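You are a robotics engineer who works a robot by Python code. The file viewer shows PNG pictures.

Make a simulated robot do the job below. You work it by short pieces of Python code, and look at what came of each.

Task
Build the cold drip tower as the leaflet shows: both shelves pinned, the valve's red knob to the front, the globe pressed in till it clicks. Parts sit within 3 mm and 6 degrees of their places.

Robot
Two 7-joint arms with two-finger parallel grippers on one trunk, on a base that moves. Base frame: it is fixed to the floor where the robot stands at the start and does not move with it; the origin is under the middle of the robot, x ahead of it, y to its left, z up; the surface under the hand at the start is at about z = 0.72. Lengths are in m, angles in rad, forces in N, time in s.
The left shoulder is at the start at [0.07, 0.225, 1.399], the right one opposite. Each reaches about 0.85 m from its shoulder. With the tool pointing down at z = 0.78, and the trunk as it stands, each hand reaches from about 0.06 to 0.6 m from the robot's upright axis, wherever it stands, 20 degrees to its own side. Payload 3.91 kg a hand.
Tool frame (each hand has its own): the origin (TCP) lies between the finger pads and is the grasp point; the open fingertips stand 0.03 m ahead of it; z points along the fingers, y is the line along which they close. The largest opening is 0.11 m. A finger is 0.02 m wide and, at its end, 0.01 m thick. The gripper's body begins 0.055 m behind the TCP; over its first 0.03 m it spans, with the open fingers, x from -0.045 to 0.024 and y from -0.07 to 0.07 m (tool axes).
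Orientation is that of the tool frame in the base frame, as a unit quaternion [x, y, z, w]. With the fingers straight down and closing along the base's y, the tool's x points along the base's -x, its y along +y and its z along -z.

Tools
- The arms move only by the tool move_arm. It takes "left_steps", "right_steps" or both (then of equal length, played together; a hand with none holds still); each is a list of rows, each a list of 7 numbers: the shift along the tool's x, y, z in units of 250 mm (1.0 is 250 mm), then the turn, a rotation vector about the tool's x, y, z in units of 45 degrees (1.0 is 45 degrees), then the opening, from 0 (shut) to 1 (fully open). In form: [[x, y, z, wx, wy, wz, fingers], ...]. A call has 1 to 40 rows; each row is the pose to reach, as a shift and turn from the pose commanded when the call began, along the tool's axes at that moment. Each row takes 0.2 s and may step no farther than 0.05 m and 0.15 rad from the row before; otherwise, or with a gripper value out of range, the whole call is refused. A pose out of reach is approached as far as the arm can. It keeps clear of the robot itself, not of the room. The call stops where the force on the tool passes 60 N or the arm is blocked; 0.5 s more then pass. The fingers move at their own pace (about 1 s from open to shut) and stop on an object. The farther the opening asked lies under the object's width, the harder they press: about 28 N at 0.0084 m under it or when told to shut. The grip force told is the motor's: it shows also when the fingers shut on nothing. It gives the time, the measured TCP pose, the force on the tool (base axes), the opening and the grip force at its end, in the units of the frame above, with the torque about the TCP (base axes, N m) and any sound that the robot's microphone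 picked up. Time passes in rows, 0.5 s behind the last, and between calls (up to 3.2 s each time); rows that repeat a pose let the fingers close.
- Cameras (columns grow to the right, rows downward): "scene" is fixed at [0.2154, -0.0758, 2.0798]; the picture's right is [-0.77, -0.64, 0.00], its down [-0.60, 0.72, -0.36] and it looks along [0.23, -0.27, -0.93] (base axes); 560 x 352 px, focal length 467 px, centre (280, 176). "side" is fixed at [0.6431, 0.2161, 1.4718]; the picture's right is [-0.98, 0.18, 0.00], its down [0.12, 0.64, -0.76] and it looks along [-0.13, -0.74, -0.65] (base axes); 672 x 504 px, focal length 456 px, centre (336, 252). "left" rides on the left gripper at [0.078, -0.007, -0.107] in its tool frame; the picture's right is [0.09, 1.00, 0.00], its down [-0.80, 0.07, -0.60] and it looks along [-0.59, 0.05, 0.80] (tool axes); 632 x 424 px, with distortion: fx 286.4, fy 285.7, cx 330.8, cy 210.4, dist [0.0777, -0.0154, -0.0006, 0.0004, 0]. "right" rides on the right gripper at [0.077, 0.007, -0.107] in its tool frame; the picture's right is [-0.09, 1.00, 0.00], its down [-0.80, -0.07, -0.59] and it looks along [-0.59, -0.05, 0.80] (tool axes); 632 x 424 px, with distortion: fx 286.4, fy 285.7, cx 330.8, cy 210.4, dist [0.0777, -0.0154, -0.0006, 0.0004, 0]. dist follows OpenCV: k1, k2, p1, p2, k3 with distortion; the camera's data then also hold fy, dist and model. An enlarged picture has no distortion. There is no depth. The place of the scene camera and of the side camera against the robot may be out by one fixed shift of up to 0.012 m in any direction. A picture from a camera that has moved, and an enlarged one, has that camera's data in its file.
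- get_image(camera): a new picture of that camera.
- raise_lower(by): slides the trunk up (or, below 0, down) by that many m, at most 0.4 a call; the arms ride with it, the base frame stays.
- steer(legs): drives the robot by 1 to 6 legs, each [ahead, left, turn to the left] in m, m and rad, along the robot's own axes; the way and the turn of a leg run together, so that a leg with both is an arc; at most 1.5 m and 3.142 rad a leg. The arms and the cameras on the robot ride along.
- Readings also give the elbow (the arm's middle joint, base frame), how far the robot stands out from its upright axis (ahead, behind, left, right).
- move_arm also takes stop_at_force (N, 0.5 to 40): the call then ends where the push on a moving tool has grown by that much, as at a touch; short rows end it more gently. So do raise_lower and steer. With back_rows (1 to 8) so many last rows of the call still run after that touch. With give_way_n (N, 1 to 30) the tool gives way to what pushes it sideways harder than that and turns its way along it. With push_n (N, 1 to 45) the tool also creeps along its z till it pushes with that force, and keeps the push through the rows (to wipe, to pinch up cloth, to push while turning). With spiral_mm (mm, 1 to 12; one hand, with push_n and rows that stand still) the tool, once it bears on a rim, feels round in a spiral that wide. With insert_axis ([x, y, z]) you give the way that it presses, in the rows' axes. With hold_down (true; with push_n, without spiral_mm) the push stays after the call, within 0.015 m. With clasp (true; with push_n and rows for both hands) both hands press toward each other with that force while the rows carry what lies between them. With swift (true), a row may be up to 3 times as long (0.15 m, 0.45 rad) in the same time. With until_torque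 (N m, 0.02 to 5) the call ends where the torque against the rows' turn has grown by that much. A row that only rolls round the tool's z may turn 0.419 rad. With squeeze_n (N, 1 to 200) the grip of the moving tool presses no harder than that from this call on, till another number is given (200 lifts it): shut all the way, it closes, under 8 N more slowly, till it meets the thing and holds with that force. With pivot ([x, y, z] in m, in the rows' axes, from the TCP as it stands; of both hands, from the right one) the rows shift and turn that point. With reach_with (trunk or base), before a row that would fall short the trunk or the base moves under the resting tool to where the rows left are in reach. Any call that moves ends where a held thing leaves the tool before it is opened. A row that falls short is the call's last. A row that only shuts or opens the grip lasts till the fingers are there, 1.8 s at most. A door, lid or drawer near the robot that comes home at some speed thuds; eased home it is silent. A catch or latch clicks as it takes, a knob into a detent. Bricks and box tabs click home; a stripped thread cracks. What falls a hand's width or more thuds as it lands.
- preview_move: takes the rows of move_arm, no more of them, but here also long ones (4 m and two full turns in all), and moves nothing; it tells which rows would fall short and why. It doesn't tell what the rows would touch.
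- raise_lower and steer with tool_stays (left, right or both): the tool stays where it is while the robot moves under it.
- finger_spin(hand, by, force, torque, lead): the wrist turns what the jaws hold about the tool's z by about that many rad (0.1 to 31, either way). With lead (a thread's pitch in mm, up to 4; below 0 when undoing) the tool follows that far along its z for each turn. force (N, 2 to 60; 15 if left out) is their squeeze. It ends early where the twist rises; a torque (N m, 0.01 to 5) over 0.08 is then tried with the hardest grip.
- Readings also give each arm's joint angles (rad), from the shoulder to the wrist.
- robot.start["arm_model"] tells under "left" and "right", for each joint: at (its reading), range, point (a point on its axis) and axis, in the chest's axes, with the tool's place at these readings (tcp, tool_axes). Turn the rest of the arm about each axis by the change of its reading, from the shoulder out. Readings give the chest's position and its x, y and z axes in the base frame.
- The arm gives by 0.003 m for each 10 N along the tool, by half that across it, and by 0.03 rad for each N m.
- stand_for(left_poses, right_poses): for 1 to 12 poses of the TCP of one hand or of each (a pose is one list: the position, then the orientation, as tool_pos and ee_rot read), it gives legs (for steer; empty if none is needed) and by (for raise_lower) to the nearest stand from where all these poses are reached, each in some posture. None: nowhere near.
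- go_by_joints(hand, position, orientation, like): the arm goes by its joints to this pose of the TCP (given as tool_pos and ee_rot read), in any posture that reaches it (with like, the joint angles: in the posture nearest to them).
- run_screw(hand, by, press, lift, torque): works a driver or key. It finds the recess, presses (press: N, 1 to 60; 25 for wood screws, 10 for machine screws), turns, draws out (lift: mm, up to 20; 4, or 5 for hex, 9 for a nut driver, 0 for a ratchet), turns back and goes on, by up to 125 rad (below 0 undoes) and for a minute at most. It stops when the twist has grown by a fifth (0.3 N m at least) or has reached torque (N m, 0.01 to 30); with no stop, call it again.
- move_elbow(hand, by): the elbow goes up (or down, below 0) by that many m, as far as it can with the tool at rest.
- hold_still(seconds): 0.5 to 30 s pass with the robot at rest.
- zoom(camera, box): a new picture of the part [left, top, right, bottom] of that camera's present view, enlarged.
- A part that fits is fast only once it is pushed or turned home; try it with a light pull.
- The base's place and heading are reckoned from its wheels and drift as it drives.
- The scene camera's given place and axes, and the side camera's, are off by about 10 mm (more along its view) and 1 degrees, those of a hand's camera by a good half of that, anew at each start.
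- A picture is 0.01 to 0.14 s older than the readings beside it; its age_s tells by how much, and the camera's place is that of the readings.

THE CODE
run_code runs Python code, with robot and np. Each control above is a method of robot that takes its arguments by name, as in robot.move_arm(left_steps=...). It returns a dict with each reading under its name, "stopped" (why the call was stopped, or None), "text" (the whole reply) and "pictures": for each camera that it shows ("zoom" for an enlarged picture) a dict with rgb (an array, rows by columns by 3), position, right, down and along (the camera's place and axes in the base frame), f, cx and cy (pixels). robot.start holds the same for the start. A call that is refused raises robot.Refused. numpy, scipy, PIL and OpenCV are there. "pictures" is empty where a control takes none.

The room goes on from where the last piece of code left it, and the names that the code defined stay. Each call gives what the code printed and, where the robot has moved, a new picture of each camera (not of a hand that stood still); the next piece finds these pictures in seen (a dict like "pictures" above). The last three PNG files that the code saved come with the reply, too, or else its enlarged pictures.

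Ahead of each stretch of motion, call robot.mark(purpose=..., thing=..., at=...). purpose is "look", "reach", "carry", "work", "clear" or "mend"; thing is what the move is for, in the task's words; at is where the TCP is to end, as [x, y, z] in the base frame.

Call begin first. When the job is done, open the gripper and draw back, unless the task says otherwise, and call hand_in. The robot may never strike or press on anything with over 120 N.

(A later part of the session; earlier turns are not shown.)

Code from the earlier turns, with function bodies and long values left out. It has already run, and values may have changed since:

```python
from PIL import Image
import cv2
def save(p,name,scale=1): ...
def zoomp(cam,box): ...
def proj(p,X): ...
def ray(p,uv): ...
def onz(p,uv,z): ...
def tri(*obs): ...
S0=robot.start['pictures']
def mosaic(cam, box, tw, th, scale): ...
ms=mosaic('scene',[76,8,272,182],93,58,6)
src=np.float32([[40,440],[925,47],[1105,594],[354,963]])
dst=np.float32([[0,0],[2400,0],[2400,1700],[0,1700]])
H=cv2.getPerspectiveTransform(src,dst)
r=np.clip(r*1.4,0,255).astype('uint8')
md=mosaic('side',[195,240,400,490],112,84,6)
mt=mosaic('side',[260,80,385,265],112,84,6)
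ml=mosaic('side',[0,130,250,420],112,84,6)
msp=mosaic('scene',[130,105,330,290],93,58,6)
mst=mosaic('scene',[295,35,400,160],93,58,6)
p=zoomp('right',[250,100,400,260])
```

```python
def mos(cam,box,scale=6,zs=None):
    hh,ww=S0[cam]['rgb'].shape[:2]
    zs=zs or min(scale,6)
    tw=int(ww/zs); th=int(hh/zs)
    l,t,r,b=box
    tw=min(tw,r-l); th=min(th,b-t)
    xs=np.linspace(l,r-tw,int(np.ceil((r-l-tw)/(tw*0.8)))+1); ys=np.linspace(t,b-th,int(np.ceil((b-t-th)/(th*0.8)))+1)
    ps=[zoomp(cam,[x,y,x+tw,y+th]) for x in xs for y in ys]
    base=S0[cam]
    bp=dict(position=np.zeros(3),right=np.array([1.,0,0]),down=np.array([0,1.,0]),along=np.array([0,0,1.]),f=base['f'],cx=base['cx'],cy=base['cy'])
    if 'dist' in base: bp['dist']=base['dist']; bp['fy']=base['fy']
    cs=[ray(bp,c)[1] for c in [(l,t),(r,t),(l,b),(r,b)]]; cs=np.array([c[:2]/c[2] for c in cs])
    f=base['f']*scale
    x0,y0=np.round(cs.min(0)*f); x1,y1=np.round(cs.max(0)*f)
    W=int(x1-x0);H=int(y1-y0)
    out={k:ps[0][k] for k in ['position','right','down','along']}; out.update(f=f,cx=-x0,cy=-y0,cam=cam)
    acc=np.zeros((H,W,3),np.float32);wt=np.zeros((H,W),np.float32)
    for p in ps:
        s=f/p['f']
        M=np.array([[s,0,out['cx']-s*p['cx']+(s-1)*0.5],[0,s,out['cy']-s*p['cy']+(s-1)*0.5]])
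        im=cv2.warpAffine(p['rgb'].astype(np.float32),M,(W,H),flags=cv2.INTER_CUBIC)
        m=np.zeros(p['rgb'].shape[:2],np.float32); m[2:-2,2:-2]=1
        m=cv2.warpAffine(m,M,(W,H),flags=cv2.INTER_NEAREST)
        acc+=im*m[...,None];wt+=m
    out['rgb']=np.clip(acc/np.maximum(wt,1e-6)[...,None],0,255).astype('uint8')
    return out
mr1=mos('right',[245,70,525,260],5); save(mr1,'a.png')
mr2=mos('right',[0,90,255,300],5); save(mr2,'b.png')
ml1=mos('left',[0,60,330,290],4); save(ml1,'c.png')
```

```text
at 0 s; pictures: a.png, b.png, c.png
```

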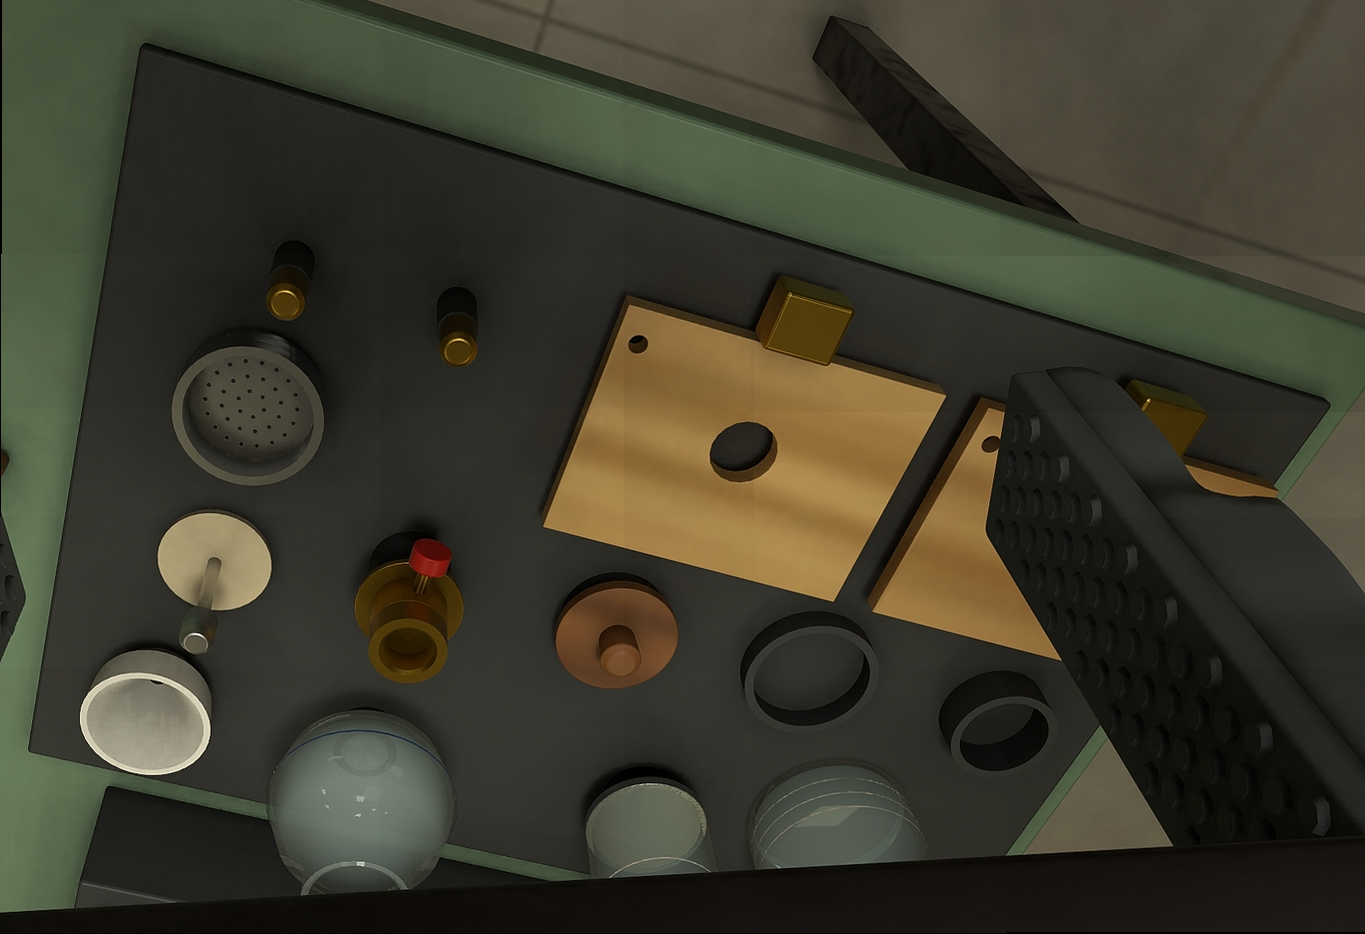

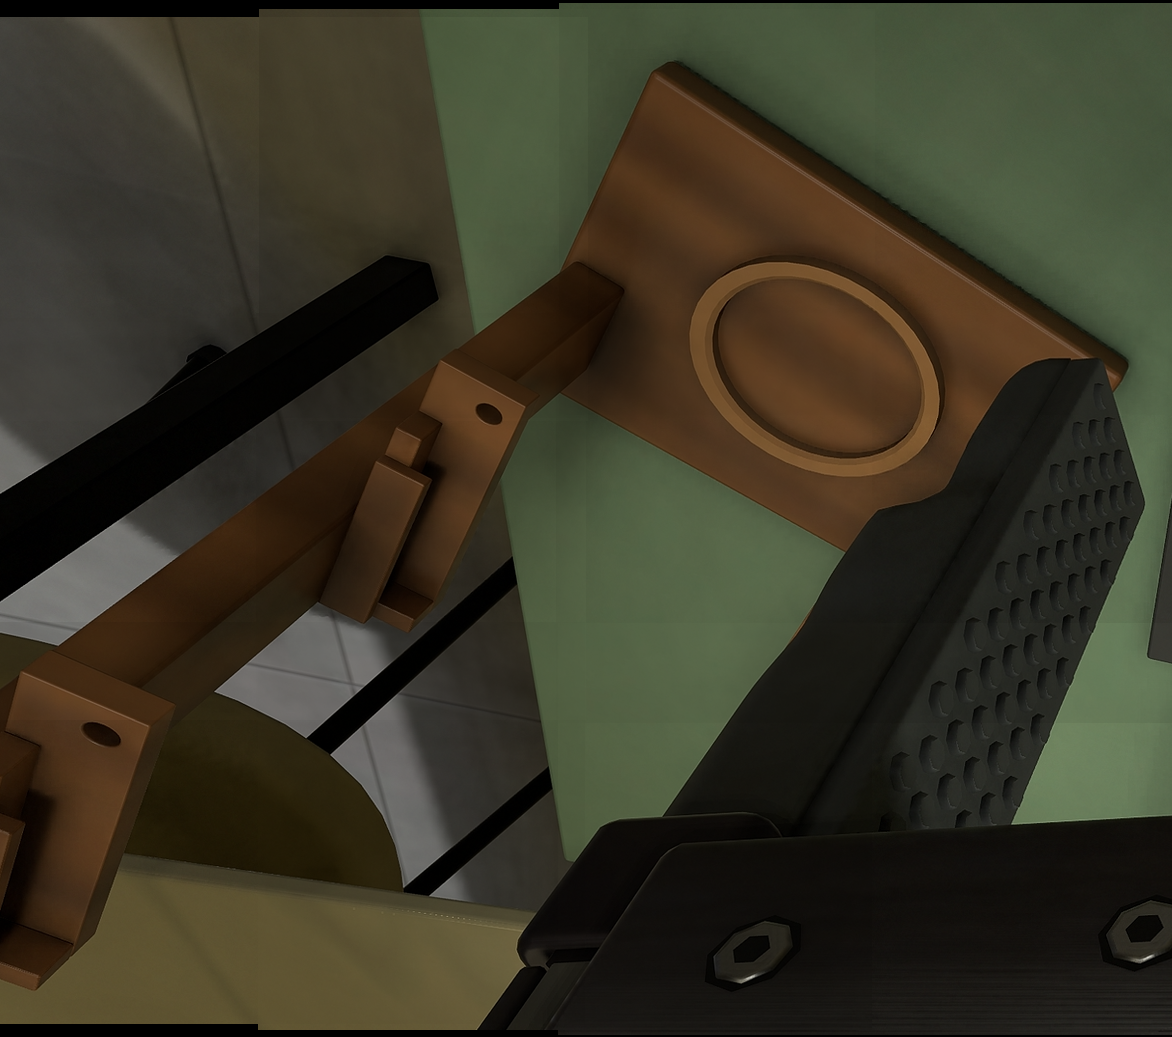

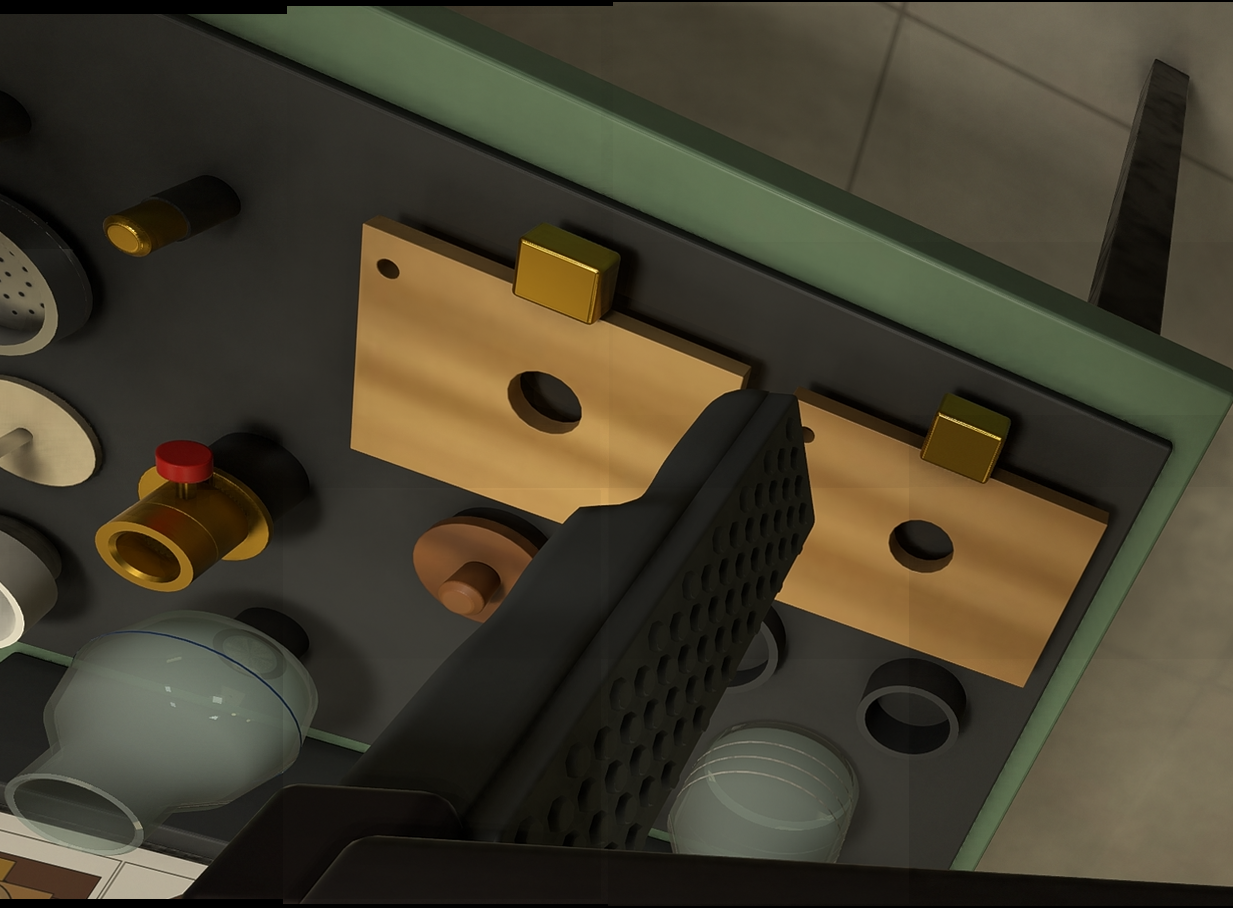

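```python
from scipy.spatial.transform import Rotation as Rot
from scipy.optimize import least_squares
for m,c in [(md,'side'),(mt,'side'),(ml,'side'),(ms,'scene'),(msp,'scene'),(mst,'scene')]: m['cam']=c
print([m['rgb'].shape for m in (md,mt,msp,mst,mr1,mr2,ml1)])
OBS=[]
def add(p,d):
    for k,v in d.items(): OBS.append((p,k,np.array(v,float)))
add(md,dict(A_br=(784,494),A_fr=(1073,535),A_fl=(1021,871),A_bl=(699,821),A_pin=(1029,549),A_hole=(910,672),B_br=(686,871),B_fr=(1013,924),B_fl=(946,1366),B_bl=(574,1298),B_pin=(963,942),B_hole=(824,1103),M_fr=(1211,207),M_br=(396,105),M_fl=(1061,1478),pin1=(1044,226),pin2=(1020,354),ftop=(674,128),lidtop=(610,563)))
add(msp,dict(A_br=(752,535),A_fr=(849,703),A_fl=(610,834),A_bl=(516,661),A_pin=(820,688),A_hole=(687,690),B_br=(482,679),B_fr=(575,853),B_fl=(326,989),B_bl=(236,809),B_pin=(546,837),B_hole=(410,840),M_br=(890,73),M_fl=(341,1072),pin1=(1042,523),pin2=(928,585),ftop=(908,276),lidtop=(614,496)))
add(mr1,dict(A_fr=(628,303),A_fl=(946,395),A_bl=(834,601),A_br=(543,526),A_pin=(638,344),A_hole=(743,452),B_fr=(981,406),B_br=(872,611),B_pin=(991,444),M_fr=(143,46),M_br=(29,751),M_fl=(1330,403),pin1=(285,302),pin2=(459,350),ftop=(197,643),lidtop=(621,660)))
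add(ml1,dict(A_fr=(364,224),A_br=(351,448),A_pin=(388,269),A_hole=(545,402),B_fl=(1108,524),B_bl=(1024,687),B_hole=(921,546),M_fl=(1172,447),pin2=(124,237),lidtop=(461,598)))
add(mt,dict(Uh=(521,205),Lh=(515,540),URi=(530,221),URo=(566,197),LRi=(526,555),LRo=(557,530),ULi=(379,316),ULo=(339,343),LLi=(386,664),LLo=(350,691)))
add(mst,dict(Uh=(481,294),Lh=(420,457),URi=(464,318),URo=(521,314),LRi=(405,477),LRo=(456,473),ULi=(239,335),ULo=(184,339),LLi=(204,494),LLo=(152,498)))
add(mr2,dict(Uh=(101,734),Lh=(489,413),URi=(152,727),URo=(21,674),LRi=(524,407),LRo=(441,361)))
add(ms,dict(Ltr=(925,47),Lbr=(1105,594),Lbl=(354,963)))
add(ml,dict(Ltr=(892,47),Lbr=(1439,706),Lbl=(909,1701)))
CAL={c:np.zeros(6) for c in ['scene','side','left','right']}
def cor(p,cal=None):
    c=(cal or CAL)[p['cam']]
    R=np.stack([p['right'],p['down'],p['along']],1)
    q=dict(p); q['position']=np.array(p['position'])+R@c[:3]
    R2=R@Rot.from_rotvec(c[3:]).as_matrix()
    q['right'],q['down'],q['along']=R2.T
    return q
cams=['scene','side','left','right']
names=sorted({k for _,k,_ in OBS})
X0={k:tri(*[(p,uv) for p,kk,uv in OBS if kk==k])[0] for k in names}
def res(x):
    cal={c:x[6*i:6*i+6] for i,c in enumerate(cams)}
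    P={k:x[24+3*i:27+3*i] for i,k in enumerate(names)}
    r=[]
    cache={}
    for p,k,uv in OBS:
        if id(p) not in cache: cache[id(p)]=cor(p,cal)
        r+=list((proj(cache[id(p)],P[k])-uv)/(3 if k[0]=='M' else 1.))
    for c in cams:
        s=(0.012,0.017) if c in('scene','side') else (0.004,0.008)
        r+=list(cal[c][:3]/s[0])+list(cal[c][3:]/s[1])
    for grp in [['A_br','A_fr','A_fl','A_bl','B_br','B_fr','B_fl','B_bl','A_pin','B_pin'],['URi','URo','ULi','ULo','Uh'],['LRi','LRo','LLi','LLo','Lh'],['pin1','pin2'],['M_fr','M_br','M_fl']]:
        z=np.array([P[k][2] for k in grp]); r+=list((z-z.mean())/0.0004)
    for a,b in [('URi','LRi'),('ULi','LLi'),('Uh','Lh')]: r+=list((P[a]-P[b])[:2]/0.0004)
    return np.array(r)
x0=np.concatenate([np.zeros(24)]+[X0[k] for k in names])
s=least_squares(res,x0,x_scale=0.01)
CAL={c:s.x[6*i:6*i+6] for i,c in enumerate(cams)}
P={k:s.x[24+3*i:27+3*i] for i,k in enumerate(names)}
np.set_printoptions(precision=4,suppress=True,linewidth=150)
print(np.sqrt(np.mean(s.fun**2)),np.abs(s.fun).max())
for c in cams: print(c,CAL[c])
for k in names: print(k,P[k])
```

```text
[(1500, 1230, 3), (1110, 750, 3), (1110, 1200, 3), (750, 630, 3), (934, 1365, 3), (1037, 1172, 3), (908, 1233, 3)]
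0.6105009070759718 3.2590418633357103
scene [-0.0047  0.0026  0.0161 -0.0063  0.0132  0.0131]
side [ 0.0055  0.0103 -0.0015  0.0033  0.0109  0.0082]
left [ 0.0022 -0.0038  0.0018  0.0036  0.007   0.0021]
right [-0.0028  0.0055 -0.0036 -0.0025 -0.003  -0.0011]
A_bl [ 0.5904 -0.2526  0.7565]
A_br [ 0.5431 -0.3737  0.7567]
A_fl [ 0.4994 -0.2174  0.7565]
A_fr [ 0.4521 -0.3382  0.7563]
A_hole [ 0.5166 -0.2939  0.7567]
A_pin [ 0.4679 -0.335   0.7566]
B_bl [ 0.6444 -0.1155  0.7565]
B_br [ 0.5969 -0.2361  0.7566]
B_fl [ 0.5531 -0.0799  0.7565]
B_fr [ 0.5059 -0.2015  0.7556]
B_hole [ 0.5704 -0.1563  0.7568]
B_pin [ 0.5217 -0.1974  0.7568]
LLi [ 0.4956 -0.6488  0.8897]
LLo [ 0.5126 -0.6317  0.8901]
LRi [ 0.4268 -0.7164  0.8899]
LRo [ 0.4099 -0.733   0.8899]
Lbl [ 0.8518 -0.2036  0.8019]
Lbr [ 0.7007 -0.5875  0.802 ]
Lh [ 0.4281 -0.7289  0.8896]
Ltr [ 0.8391 -0.6431  1.0564]
M_br [ 0.658  -0.6226  0.7347]
M_fl [ 0.5274 -0.0559  0.7347]
M_fr [ 0.3528 -0.5031  0.7347]
ULi [ 0.4958 -0.6489  1.0325]
ULo [ 0.5126 -0.6326  1.0322]
URi [ 0.427  -0.7164  1.032 ]
URo [ 0.4098 -0.7333  1.0325]
Uh [ 0.428  -0.7292  1.0322]
ftop [ 0.5583 -0.5138  0.8014]
lidtop [ 0.6046 -0.3441  0.7697]
pin1 [ 0.432  -0.4617  0.778 ]
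pin2 [ 0.4553 -0.4021  0.7779]
at 0 s; pictures: none, as the robot has not moved
```

```python
C={n:cor(globals()[n]) for n in ['md','mt','ml','ms','msp','mst','mr1','mr2','ml1']}
v=(P['LLi']-P['LRi'])+(P['LLo']-P['LRo'])+(P['ULi']-P['URi'])+(P['ULo']-P['URo'])
TY=np.arctan2(v[1],v[0])-np.pi/2; print(np.degrees(TY))
def Rz(a): return Rot.from_rotvec([0,0,a]).as_matrix()
TO=(P['LLi']+P['LRi'])/2; TO[2]=0
def tw(X): return Rz(TY).T@(np.array(X)-TO)
pairs=dict(Lob=((62,199),(113,90)),Lib=((97,178),(157,87)),Lif=((199,210),(170,177)),Lof=((167,231),(125,180)),
Rib=((344,47),(497,58)),Rob=((372,32),(541,56)),Rof=((469,56),(558,145)),Rif=((441,74),(513,149)),
Bbl=((95,917),(55,428)),Bfl=((392,1053),(90,692)),
lip_ib=((327,108),(457,93)),lip_ob=((345,99),(489,91)),lip_of=((492,139),(515,224)),lip_if=((473,150),(484,227)),
g_i=((503,165),(500,255)),g_o=((518,155),(519,254)),st_b=((310,128),(429,101)),st_f=((323,133),(431,113)),
Llip_if=((281,264),(207,249)),Llip_of=((260,279),(177,252)),Lg_i=((298,291),(194,283)),Lg_o=((286,299),(179,284)))
for k,(a,b) in pairs.items():
    X,e=tri((C['mt'],a),(C['mst'],b)); print(k,tw(X)*1000,np.round(e[0]*1000,2))
for k in ['Uh','Lh','URi','URo','ULi','ULo','LRi','LRo','LLi','LLo']: print(k,tw(P[k])*1000)
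X,e=tri((C['mt'],(639,817)),(C['mr2'],(657,73)));print('Bfr',tw(X)*1000,e)
X,e=tri((C['mt'],(380,856)),(C['mr2'],(816,368)));print('ring',tw(X)*1000,e,X)
```

```text
-45.510434377615226
Lob [ 103.7894   91.7291 1065.1588] 0.2
Lib [ 103.1679   73.2377 1066.1719] 0.07
Lif [  57.8994   73.3812 1066.098 ] 0.32
Lof [  57.6259   92.0438 1065.8544] 0.96
Rib [ 103.5982  -72.8868 1066.6669] 0.46
Rob [ 103.5108  -91.7328 1066.4305] 0.06
Rof [  57.5825  -90.6938 1067.5679] 0.39
Rif [  57.6632  -71.8076 1066.7907] 0.57
Bbl [120.8509  96.3065 743.7204] 0.35
Bfl [-33.5131  95.907  743.3635] 0.66
lip_ib [ 101.3254  -58.6902 1047.7254] 0.06
lip_ob [ 102.8445  -73.0991 1045.9214] 0.52
lip_of [  34.4519  -72.7261 1046.5544] 0.14
lip_if [  33.9139  -59.2147 1047.0581] 0.11
g_i [  23.8191  -65.3143 1041.2776] 0.43
g_o [  22.3386  -72.9394 1042.9536] 0.24
st_b [ 101.0401  -47.1418 1043.8199] 0.04
st_f [  95.0659  -47.1988 1043.3093] 0.11
Llip_if [  34.0554   59.0866 1047.0626] 0.01
Llip_of [  33.8023   71.726  1046.6051] 0.24
Lg_i [  21.0278   66.1398 1043.1094] 0.44
Lg_o [  21.5011   72.3901 1042.4982] 0.44
Uh [   9.9631  -56.3002 1032.1749]
Lh [  9.836  -56.0401 889.5628]
URi [   0.1408  -48.0987 1032.0349]
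URo [   0.0671  -72.1926 1032.5176]
ULi [   0.1262   48.2788 1032.4554]
ULo [   0.3133   71.7367 1032.1819]
LRi [ -0.0122 -48.2388 889.94  ]
LRo [ -0.0322 -71.8524 889.9481]
LLi [  0.0122  48.2388 889.6603]
LLo [ -0.2882  72.331  890.1056]
Bfr [-33.9335 -93.0678 746.1625] [3.7047972993395726e-05, 3.704797299344465e-05]
ring [ 40.296   -0.7964 749.2383] [0.0008926663020257023, 0.0008926663020257357] [ 0.4889 -0.7119  0.7492]
at 0 s; pictures: none, as the robot has not moved
```

```python
from scipy.ndimage import map_coordinates, gaussian_filter
def circ(c,r,n=90,R=None):
    a=np.linspace(0,2*np.pi,n,endpoint=False)
    q=np.stack([r*np.cos(a),r*np.sin(a),0*a],1)
    if R is not None: q=q@R.T
    return np.array(c)+q
def smooth(p,s=1.0):
    if '_sm' not in p: p['_sm']=np.stack([gaussian_filter(p['rgb'][...,i].astype(np.float32),s) for i in range(3)],-1)
    return p['_sm']
def edges(p,uv,nrm,w=5,th=1.5):
    im=smooth(p); t=np.arange(-w,w+0.01,0.25)
    pts=uv[:,None,:]+t[None,:,None]*nrm[:,None,:]-0.5
    val=np.stack([map_coordinates(im[...,i],[pts[...,1],pts[...,0]],order=1,mode='nearest') for i in range(3)],-1)
    g=np.linalg.norm(val[:,4:]-val[:,:-4],axis=-1)
    gw=g*np.exp(-0.5*(t[2:-2]/w)**2)
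    i=gw.argmax(1); ok=(g[np.arange(len(i)),i]>th)&(i>0)&(i<g.shape[1]-1)
    H,W=im.shape[:2]; ok&=(uv[:,0]>w+3)&(uv[:,0]<W-w-3)&(uv[:,1]>w+3)&(uv[:,1]<H-w-3)
    return uv+t[2:-2][i][:,None]*nrm,ok
def cnorm(uv):
    d=np.roll(uv,-1,0)-np.roll(uv,1,0); n=np.stack([d[:,1],-d[:,0]],1); return n/np.linalg.norm(n,axis=1,keepdims=True)
def fitcirc(views,c,r,ws=(5,3,2.5),fix={}):
    x=np.array([*c,r],float)
    for w in ws:
        E=[]
        for p in views:
            uv=proj(p,circ(x[:3],x[3])); n=cnorm(uv); e,ok=edges(p,uv,n,w); E.append((p,e,n,ok))
        def f(x): return np.concatenate([((proj(p,circ(x[:3],x[3]))-e)*n).sum(1)[ok] for p,e,n,ok in E]+[[(x[i]-v)/1e-5 for i,v in fix.items()]])
        s=least_squares(f,x,loss='cauchy',f_scale=0.7,x_scale=0.001); x=s.x
    return x,float(np.median(np.abs(s.fun)))
def draw(p,curves,name,crop=None,gain=1.0,scale=1,col=(255,0,255)):
    im=np.clip(p['rgb']*float(gain),0,255).astype('uint8').copy()
    if scale!=1: im=cv2.resize(im,None,fx=scale,fy=scale,interpolation=cv2.INTER_CUBIC)
    for cu in curves:
        cu=np.asarray(cu)
        if ((cu-p['position'])@p['along']).min()<0.01: continue
        uv=proj(p,cu)*scale-0.5
        if len(cu)==1: cv2.drawMarker(im,tuple(int(round(a)) for a in uv[0]),col,cv2.MARKER_CROSS,9,1)
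        else: cv2.polylines(im,[np.round(uv*16).astype(np.int32)],len(cu)>2,col,1,cv2.LINE_AA,4)
    if crop: im=im[int(crop[1]*scale):int(crop[3]*scale),int(crop[0]*scale):int(crop[2]*scale)]
    if name: Image.fromarray(im).save(name)
    return im
ini=dict(carafe=((181,773),(251,447),98,[]),chamber=((253,510),(419,336),121,[]),globe=((390,169),(674,194),95,['ml1']),funnel=((501,145),(860,178),113,['mr1']),
 fdisc=((680,249),(907,325),96,['mr1']),sieve=((887,243),(987,440),120,['mr1']),valve=((673,293),(781,385),64,['mr1','ml1']),vfl=((677,360),(783,407),92,['mr1']),lid=((614,599),(617,508),109,['mr1']))
CI={}
for k,(a,b,w,more) in ini.items():
    X,e=tri((C['md'],a),(C['msp'],b)); r=w/2*((X-C['msp']['position'])@C['msp']['along'])/C['msp']['f']
    x,e2=fitcirc([C[n] for n in ['md','msp']+more],X,r); CI[k]=x
    print(k,X,round(r,4),'->',x,round(e2,2))
x,e=fitcirc([C['mt'],C['mr2']],[0.4889,-0.7119,0.7492],0.046,ws=(8,5,3)); print('ring',x,tw(x[:3])*1000,e); CI['ring']=x
print('knob',tri((C['md'],(765,351)),(C['msp'],(813,453)),(C['mr1'],(430,557)),(C['ml1'],(184,461))))
cs=[circ(x[:3],x[3]) for x in CI.values()]
draw(C['md'],cs,'a.png',gain=1.8,crop=(0,50,1100,1150)); draw(C['mt'],cs,'b.png',gain=1.8)
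```

```text
carafe [ 0.732  -0.2416  0.8352] 0.0228 -> [ 0.7319 -0.2417  0.8354  0.0226] 0.03
chamber [ 0.71   -0.3327  0.8337] 0.0287 -> [ 0.7099 -0.3327  0.8344  0.0285] 0.23
globe [ 0.6596 -0.4609  0.847 ] 0.0227 -> [ 0.6593 -0.4608  0.848   0.0226] 0.42
funnel [ 0.62   -0.5522  0.7696] 0.0288 -> [ 0.6199 -0.5521  0.7711  0.0285] 0.24
fdisc [ 0.5583 -0.5142  0.7396] 0.0245 -> [ 0.5583 -0.5139  0.7406  0.0243] 0.26
sieve [ 0.4844 -0.4856  0.7563] 0.0298 -> [ 0.4846 -0.4856  0.7571  0.0295] 0.26
valve [ 0.5704 -0.4311  0.8007] 0.0155 -> [ 0.5706 -0.4312  0.7997  0.0157] 0.26
vfl [ 0.5708 -0.4318  0.7674] 0.0228 -> [ 0.5707 -0.431   0.7687  0.0226] 0.26
lid [ 0.6046 -0.3433  0.7531] 0.0269 -> [ 0.6046 -0.3438  0.7533  0.0264] 0.26
ring [ 0.4894 -0.71    0.7528  0.048 ] [ 39.2387   0.8915 752.8381] 0.25412428292701517
knob (array([ 0.5412, -0.4198,  0.778 ]), [9.345298695719286e-05, 0.0002604743109015375, 0.00016717307405375307, 0.0001977835629941615])
at 0 s; pictures: a.png, b.png
```

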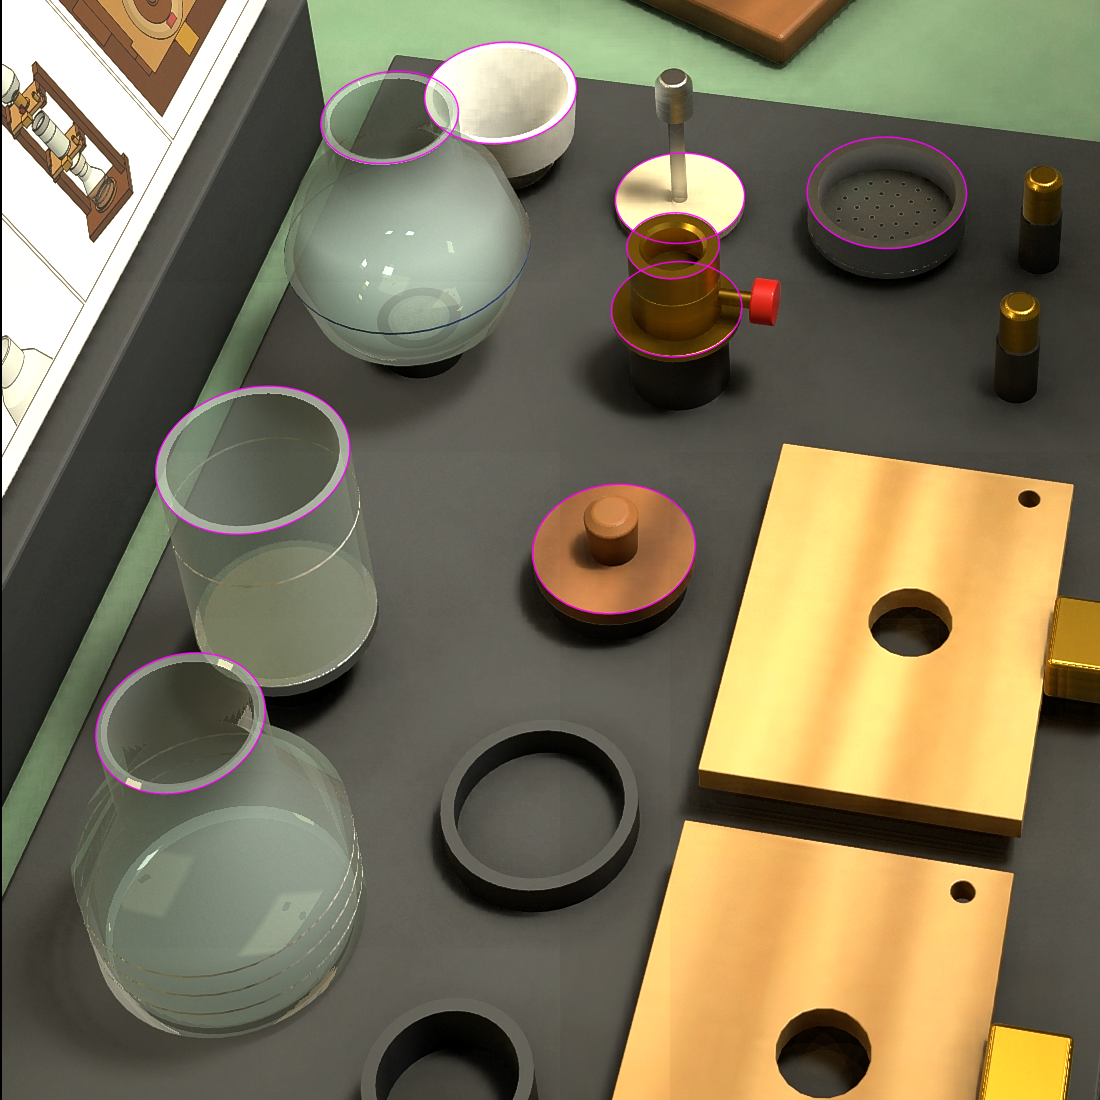

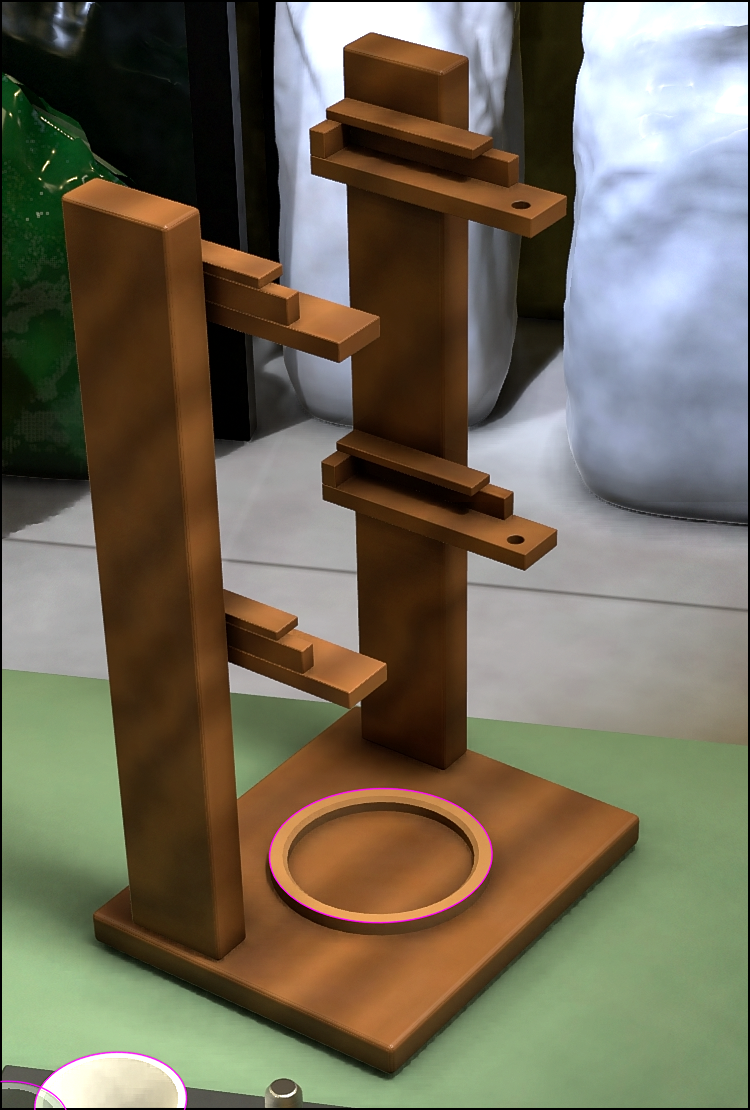

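```python
def closeup(p,X,half,scale=3,curves=[],gain=1.8):
    uv=proj(p,np.array(X)); d=(np.array(X)-p['position'])@p['along']; h=half*p['f']/d
    size=int(2*half*1000*scale); s=size/(2*h)
    q={k:v for k,v in p.items() if k!='_sm'}
    q['f']=p['f']*s; q['cx']=(p['cx']-uv[0]+h)*s; q['cy']=(p['cy']-uv[1]+h)*s
    M=np.array([[s,0,q['cx']-s*p['cx']+(s-1)*0.5],[0,s,q['cy']-s*p['cy']+(s-1)*0.5]])
    q['rgb']=cv2.warpAffine(p['rgb'],M,(size,size),flags=cv2.INTER_CUBIC)
    return draw(q,curves,None,gain=gain),q
def rz_of(p,uv,c):
    # radius/height of a silhouette point at the side of a solid of revolution (closest approach to the axis)
    o,d=ray(p,uv); t=((np.array(c[:2])-o[:2])@d[:2])/(d[:2]@d[:2]); X=o+t*d
    return np.linalg.norm(X[:2]-c[:2]),X[2]
def prof(c,lst): return [circ([c[0],c[1],z],r) for r,z in lst]
def sheet(items,name,cols):
    h=max(i.shape[0] for i in items); w=max(i.shape[1] for i in items)
    rows=(len(items)+cols-1)//cols; S=np.zeros((rows*h,cols*w,3),'uint8')
    for n,i in enumerate(items): S[n//cols*h:n//cols*h+i.shape[0],n%cols*w:n%cols*w+i.shape[1]]=i
    Image.fromarray(S).save(name)
PR=dict(carafe=[(0.0226,0.8354),(0.0226,0.812),(0.040,0.778),(0.040,0.735)],
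 chamber=[(0.0285,0.8344),(0.0285,0.757)],
 globe=[(0.0226,0.848),(0.0226,0.828),(0.040,0.795),(0.012,0.755)])
it=[]
for k in PR:
    for n in ['md','msp','ml1' if k!='chamber' else 'mr1']:
        it.append(closeup(C[n],[*CI[k][:2],0.79],0.07,3.5,prof(CI[k],PR[k]))[0])
sheet(it,'a.png',3)
src=np.float32([[-18,990],[892,47],[1439,706],[909,1701]])
# leaflet from the side camera, on its plane
Lbl,Lbr,Ltr=P['Lbl'],P['Lbr'],P['Ltr']; Ltl=Ltr+Lbl-Lbr
src=np.float32(proj(C['ml'],np.array([Ltl,Ltr,Lbr,Lbl])))
r=cv2.warpPerspective(ml['rgb'],cv2.getPerspectiveTransform(src,dst),(2400,1700),flags=cv2.INTER_CUBIC)
r=np.clip(r*1.7,0,255).astype('uint8')
Image.fromarray(r[1150:,:1500]).save('b.png')
Image.fromarray(r[1150:,1400:]).resize((1600,880),Image.LANCZOS).save('c.png')
```

```text
at 0 s; pictures: a.png, b.png, c.png
```

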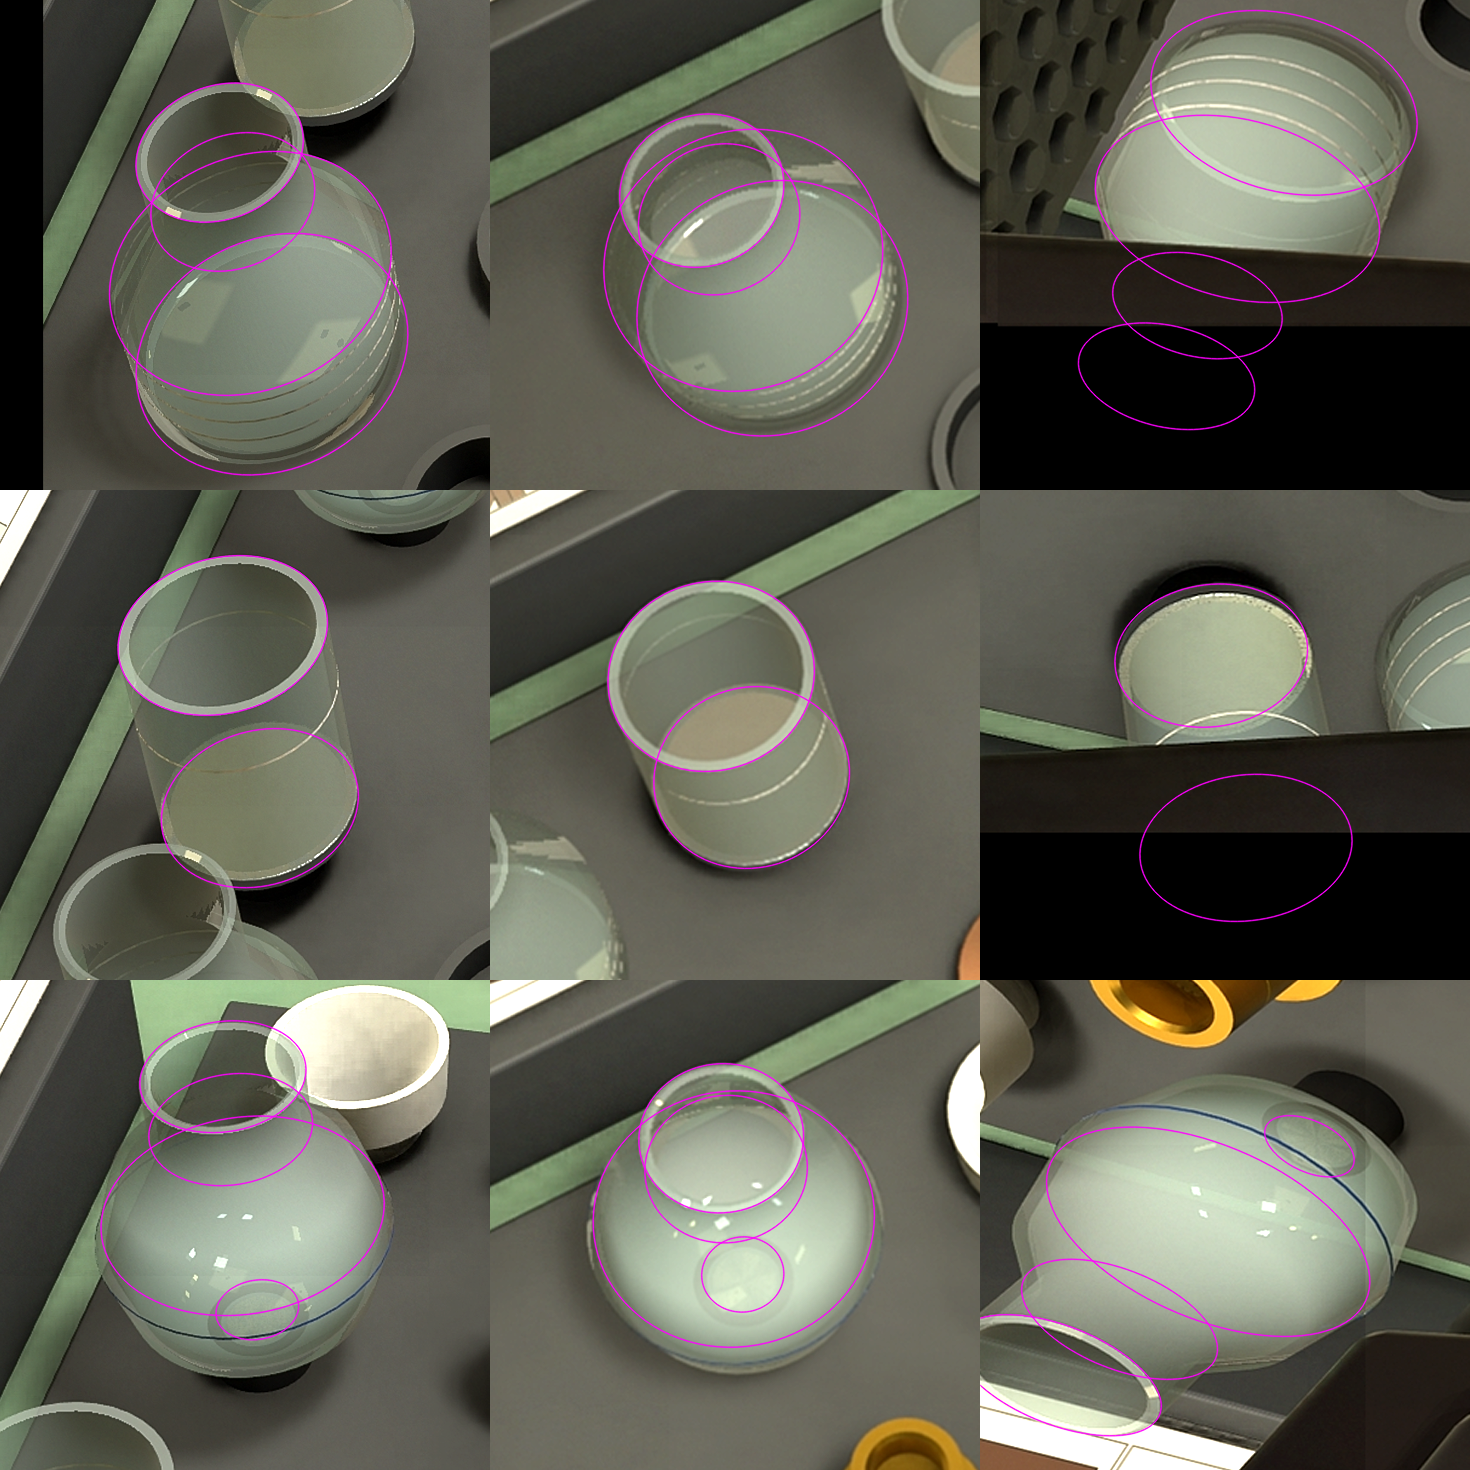

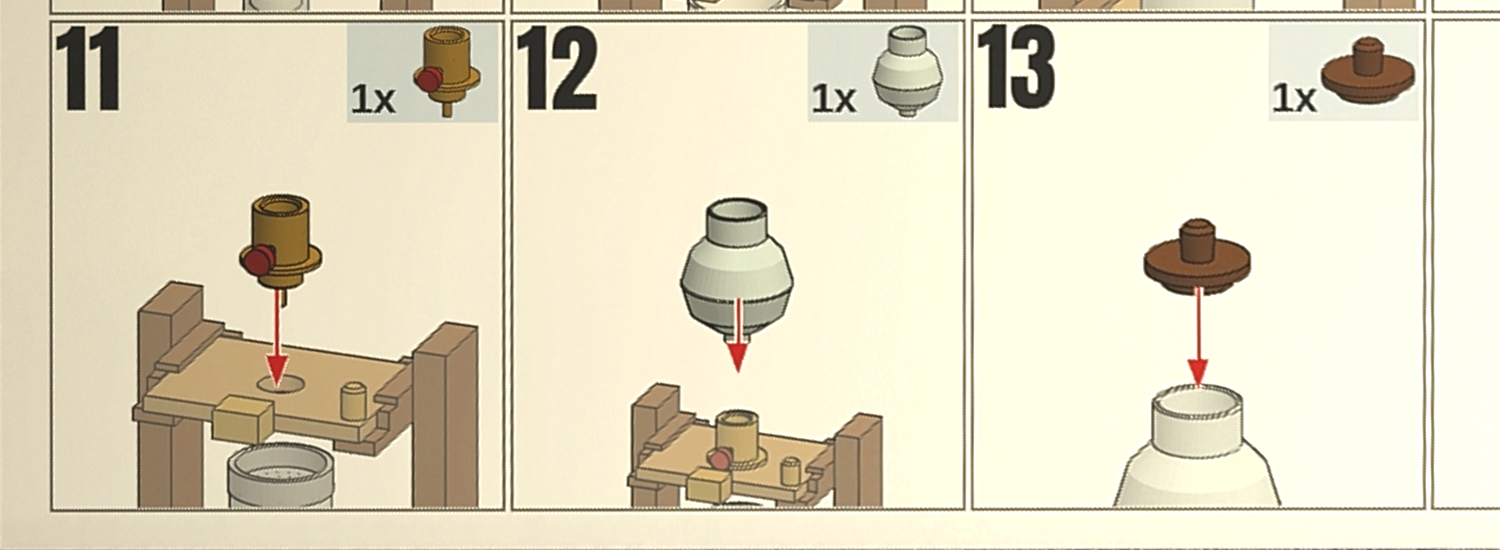

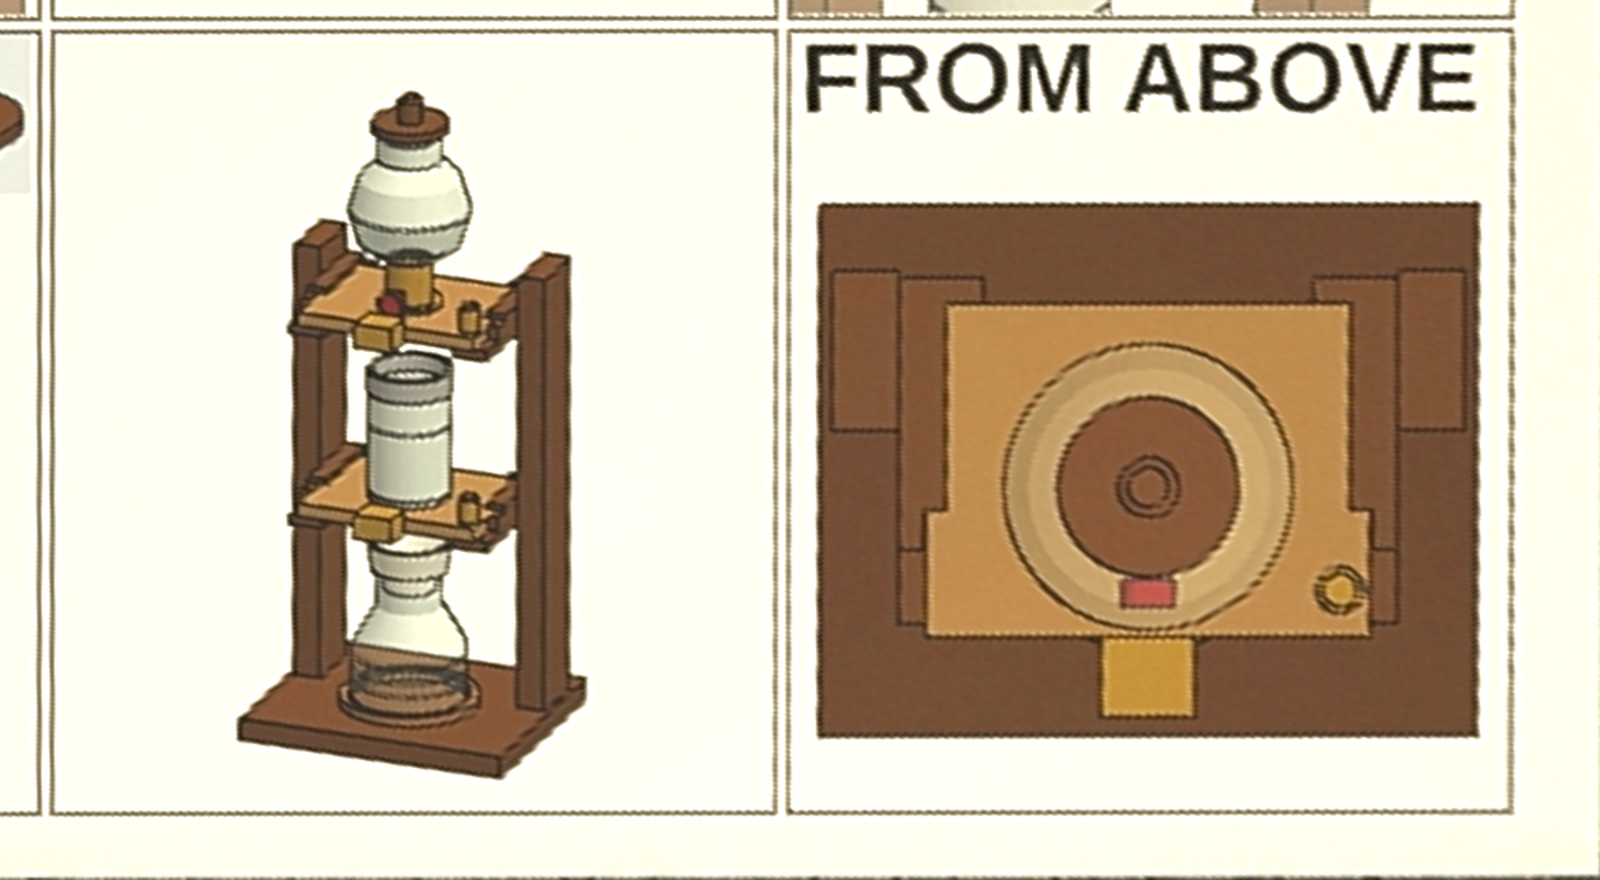

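```python
g1=cor(mos('side',[425,0,565,170],6)); g2=cor(mos('side',[470,160,672,425],5))
def box_edges(lo,hi,T=None):
    c=np.array([[x,y,z] for x in (lo[0],hi[0]) for y in (lo[1],hi[1]) for z in (lo[2],hi[2])],float)
    if T is not None: c=c@T[1].T+T[0]
    return [c[[i,j]] for i in range(8) for j in range(i) if bin(i^j).count('1')==1]
st=robot.start
def pose(r,h): return np.array(r[h+'_tool_pos']),Rot.from_quat(r[h+'_ee_rot']).as_matrix()
def handlines(T,op=0.11):
    L=box_edges([-0.045,-0.07,-0.085],[0.024,0.07,-0.055],T)
    for s in(1,-1): L+=box_edges([-0.01,s*op/2,-0.03],[0.01,s*(op/2+0.01),0.03],T)
    L+=[np.array([T[0]+T[1]@np.array([0.078,0,-0.107])]),np.array([T[0]]),np.array([T[0]+T[1]@np.array([0,0,-0.19])])]
    return L
draw(g1,handlines(pose(st,'right')),'a.png',gain=2.2); draw(g2,handlines(pose(st,'left')),'b.png',gain=2.2)
g3=cor(mos('scene',[160,270,270,352],6)); g4=cor(mos('scene',[305,105,415,230],6))
sheet([draw(g3,handlines(pose(st,'left')),None,gain=2),draw(g4,handlines(pose(st,'right')),None,gain=2)],'c.png',2)
for a,b in [((1054,648),(756,753)),((1129,657),(778,793)),((1122,722),(728,820)),((1047,713),(707,779))]:
    X,e=tri((C['md'],a),(C['msp'],b)); print(X,e)
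```

```text
[ 0.4704 -0.2906  0.7614] [0.0005698880361117975, 0.0005698880361118143]
[ 0.4491 -0.2816  0.7635] [3.115702403392913e-05, 3.115702403384228e-05]
[ 0.4585 -0.2564  0.7662] [9.025200812614562e-05, 9.025200812610788e-05]
[ 0.4795 -0.2657  0.7636] [0.00011817608786794057, 0.00011817608786801903]
at 0 s; pictures: a.png, b.png, c.png
```

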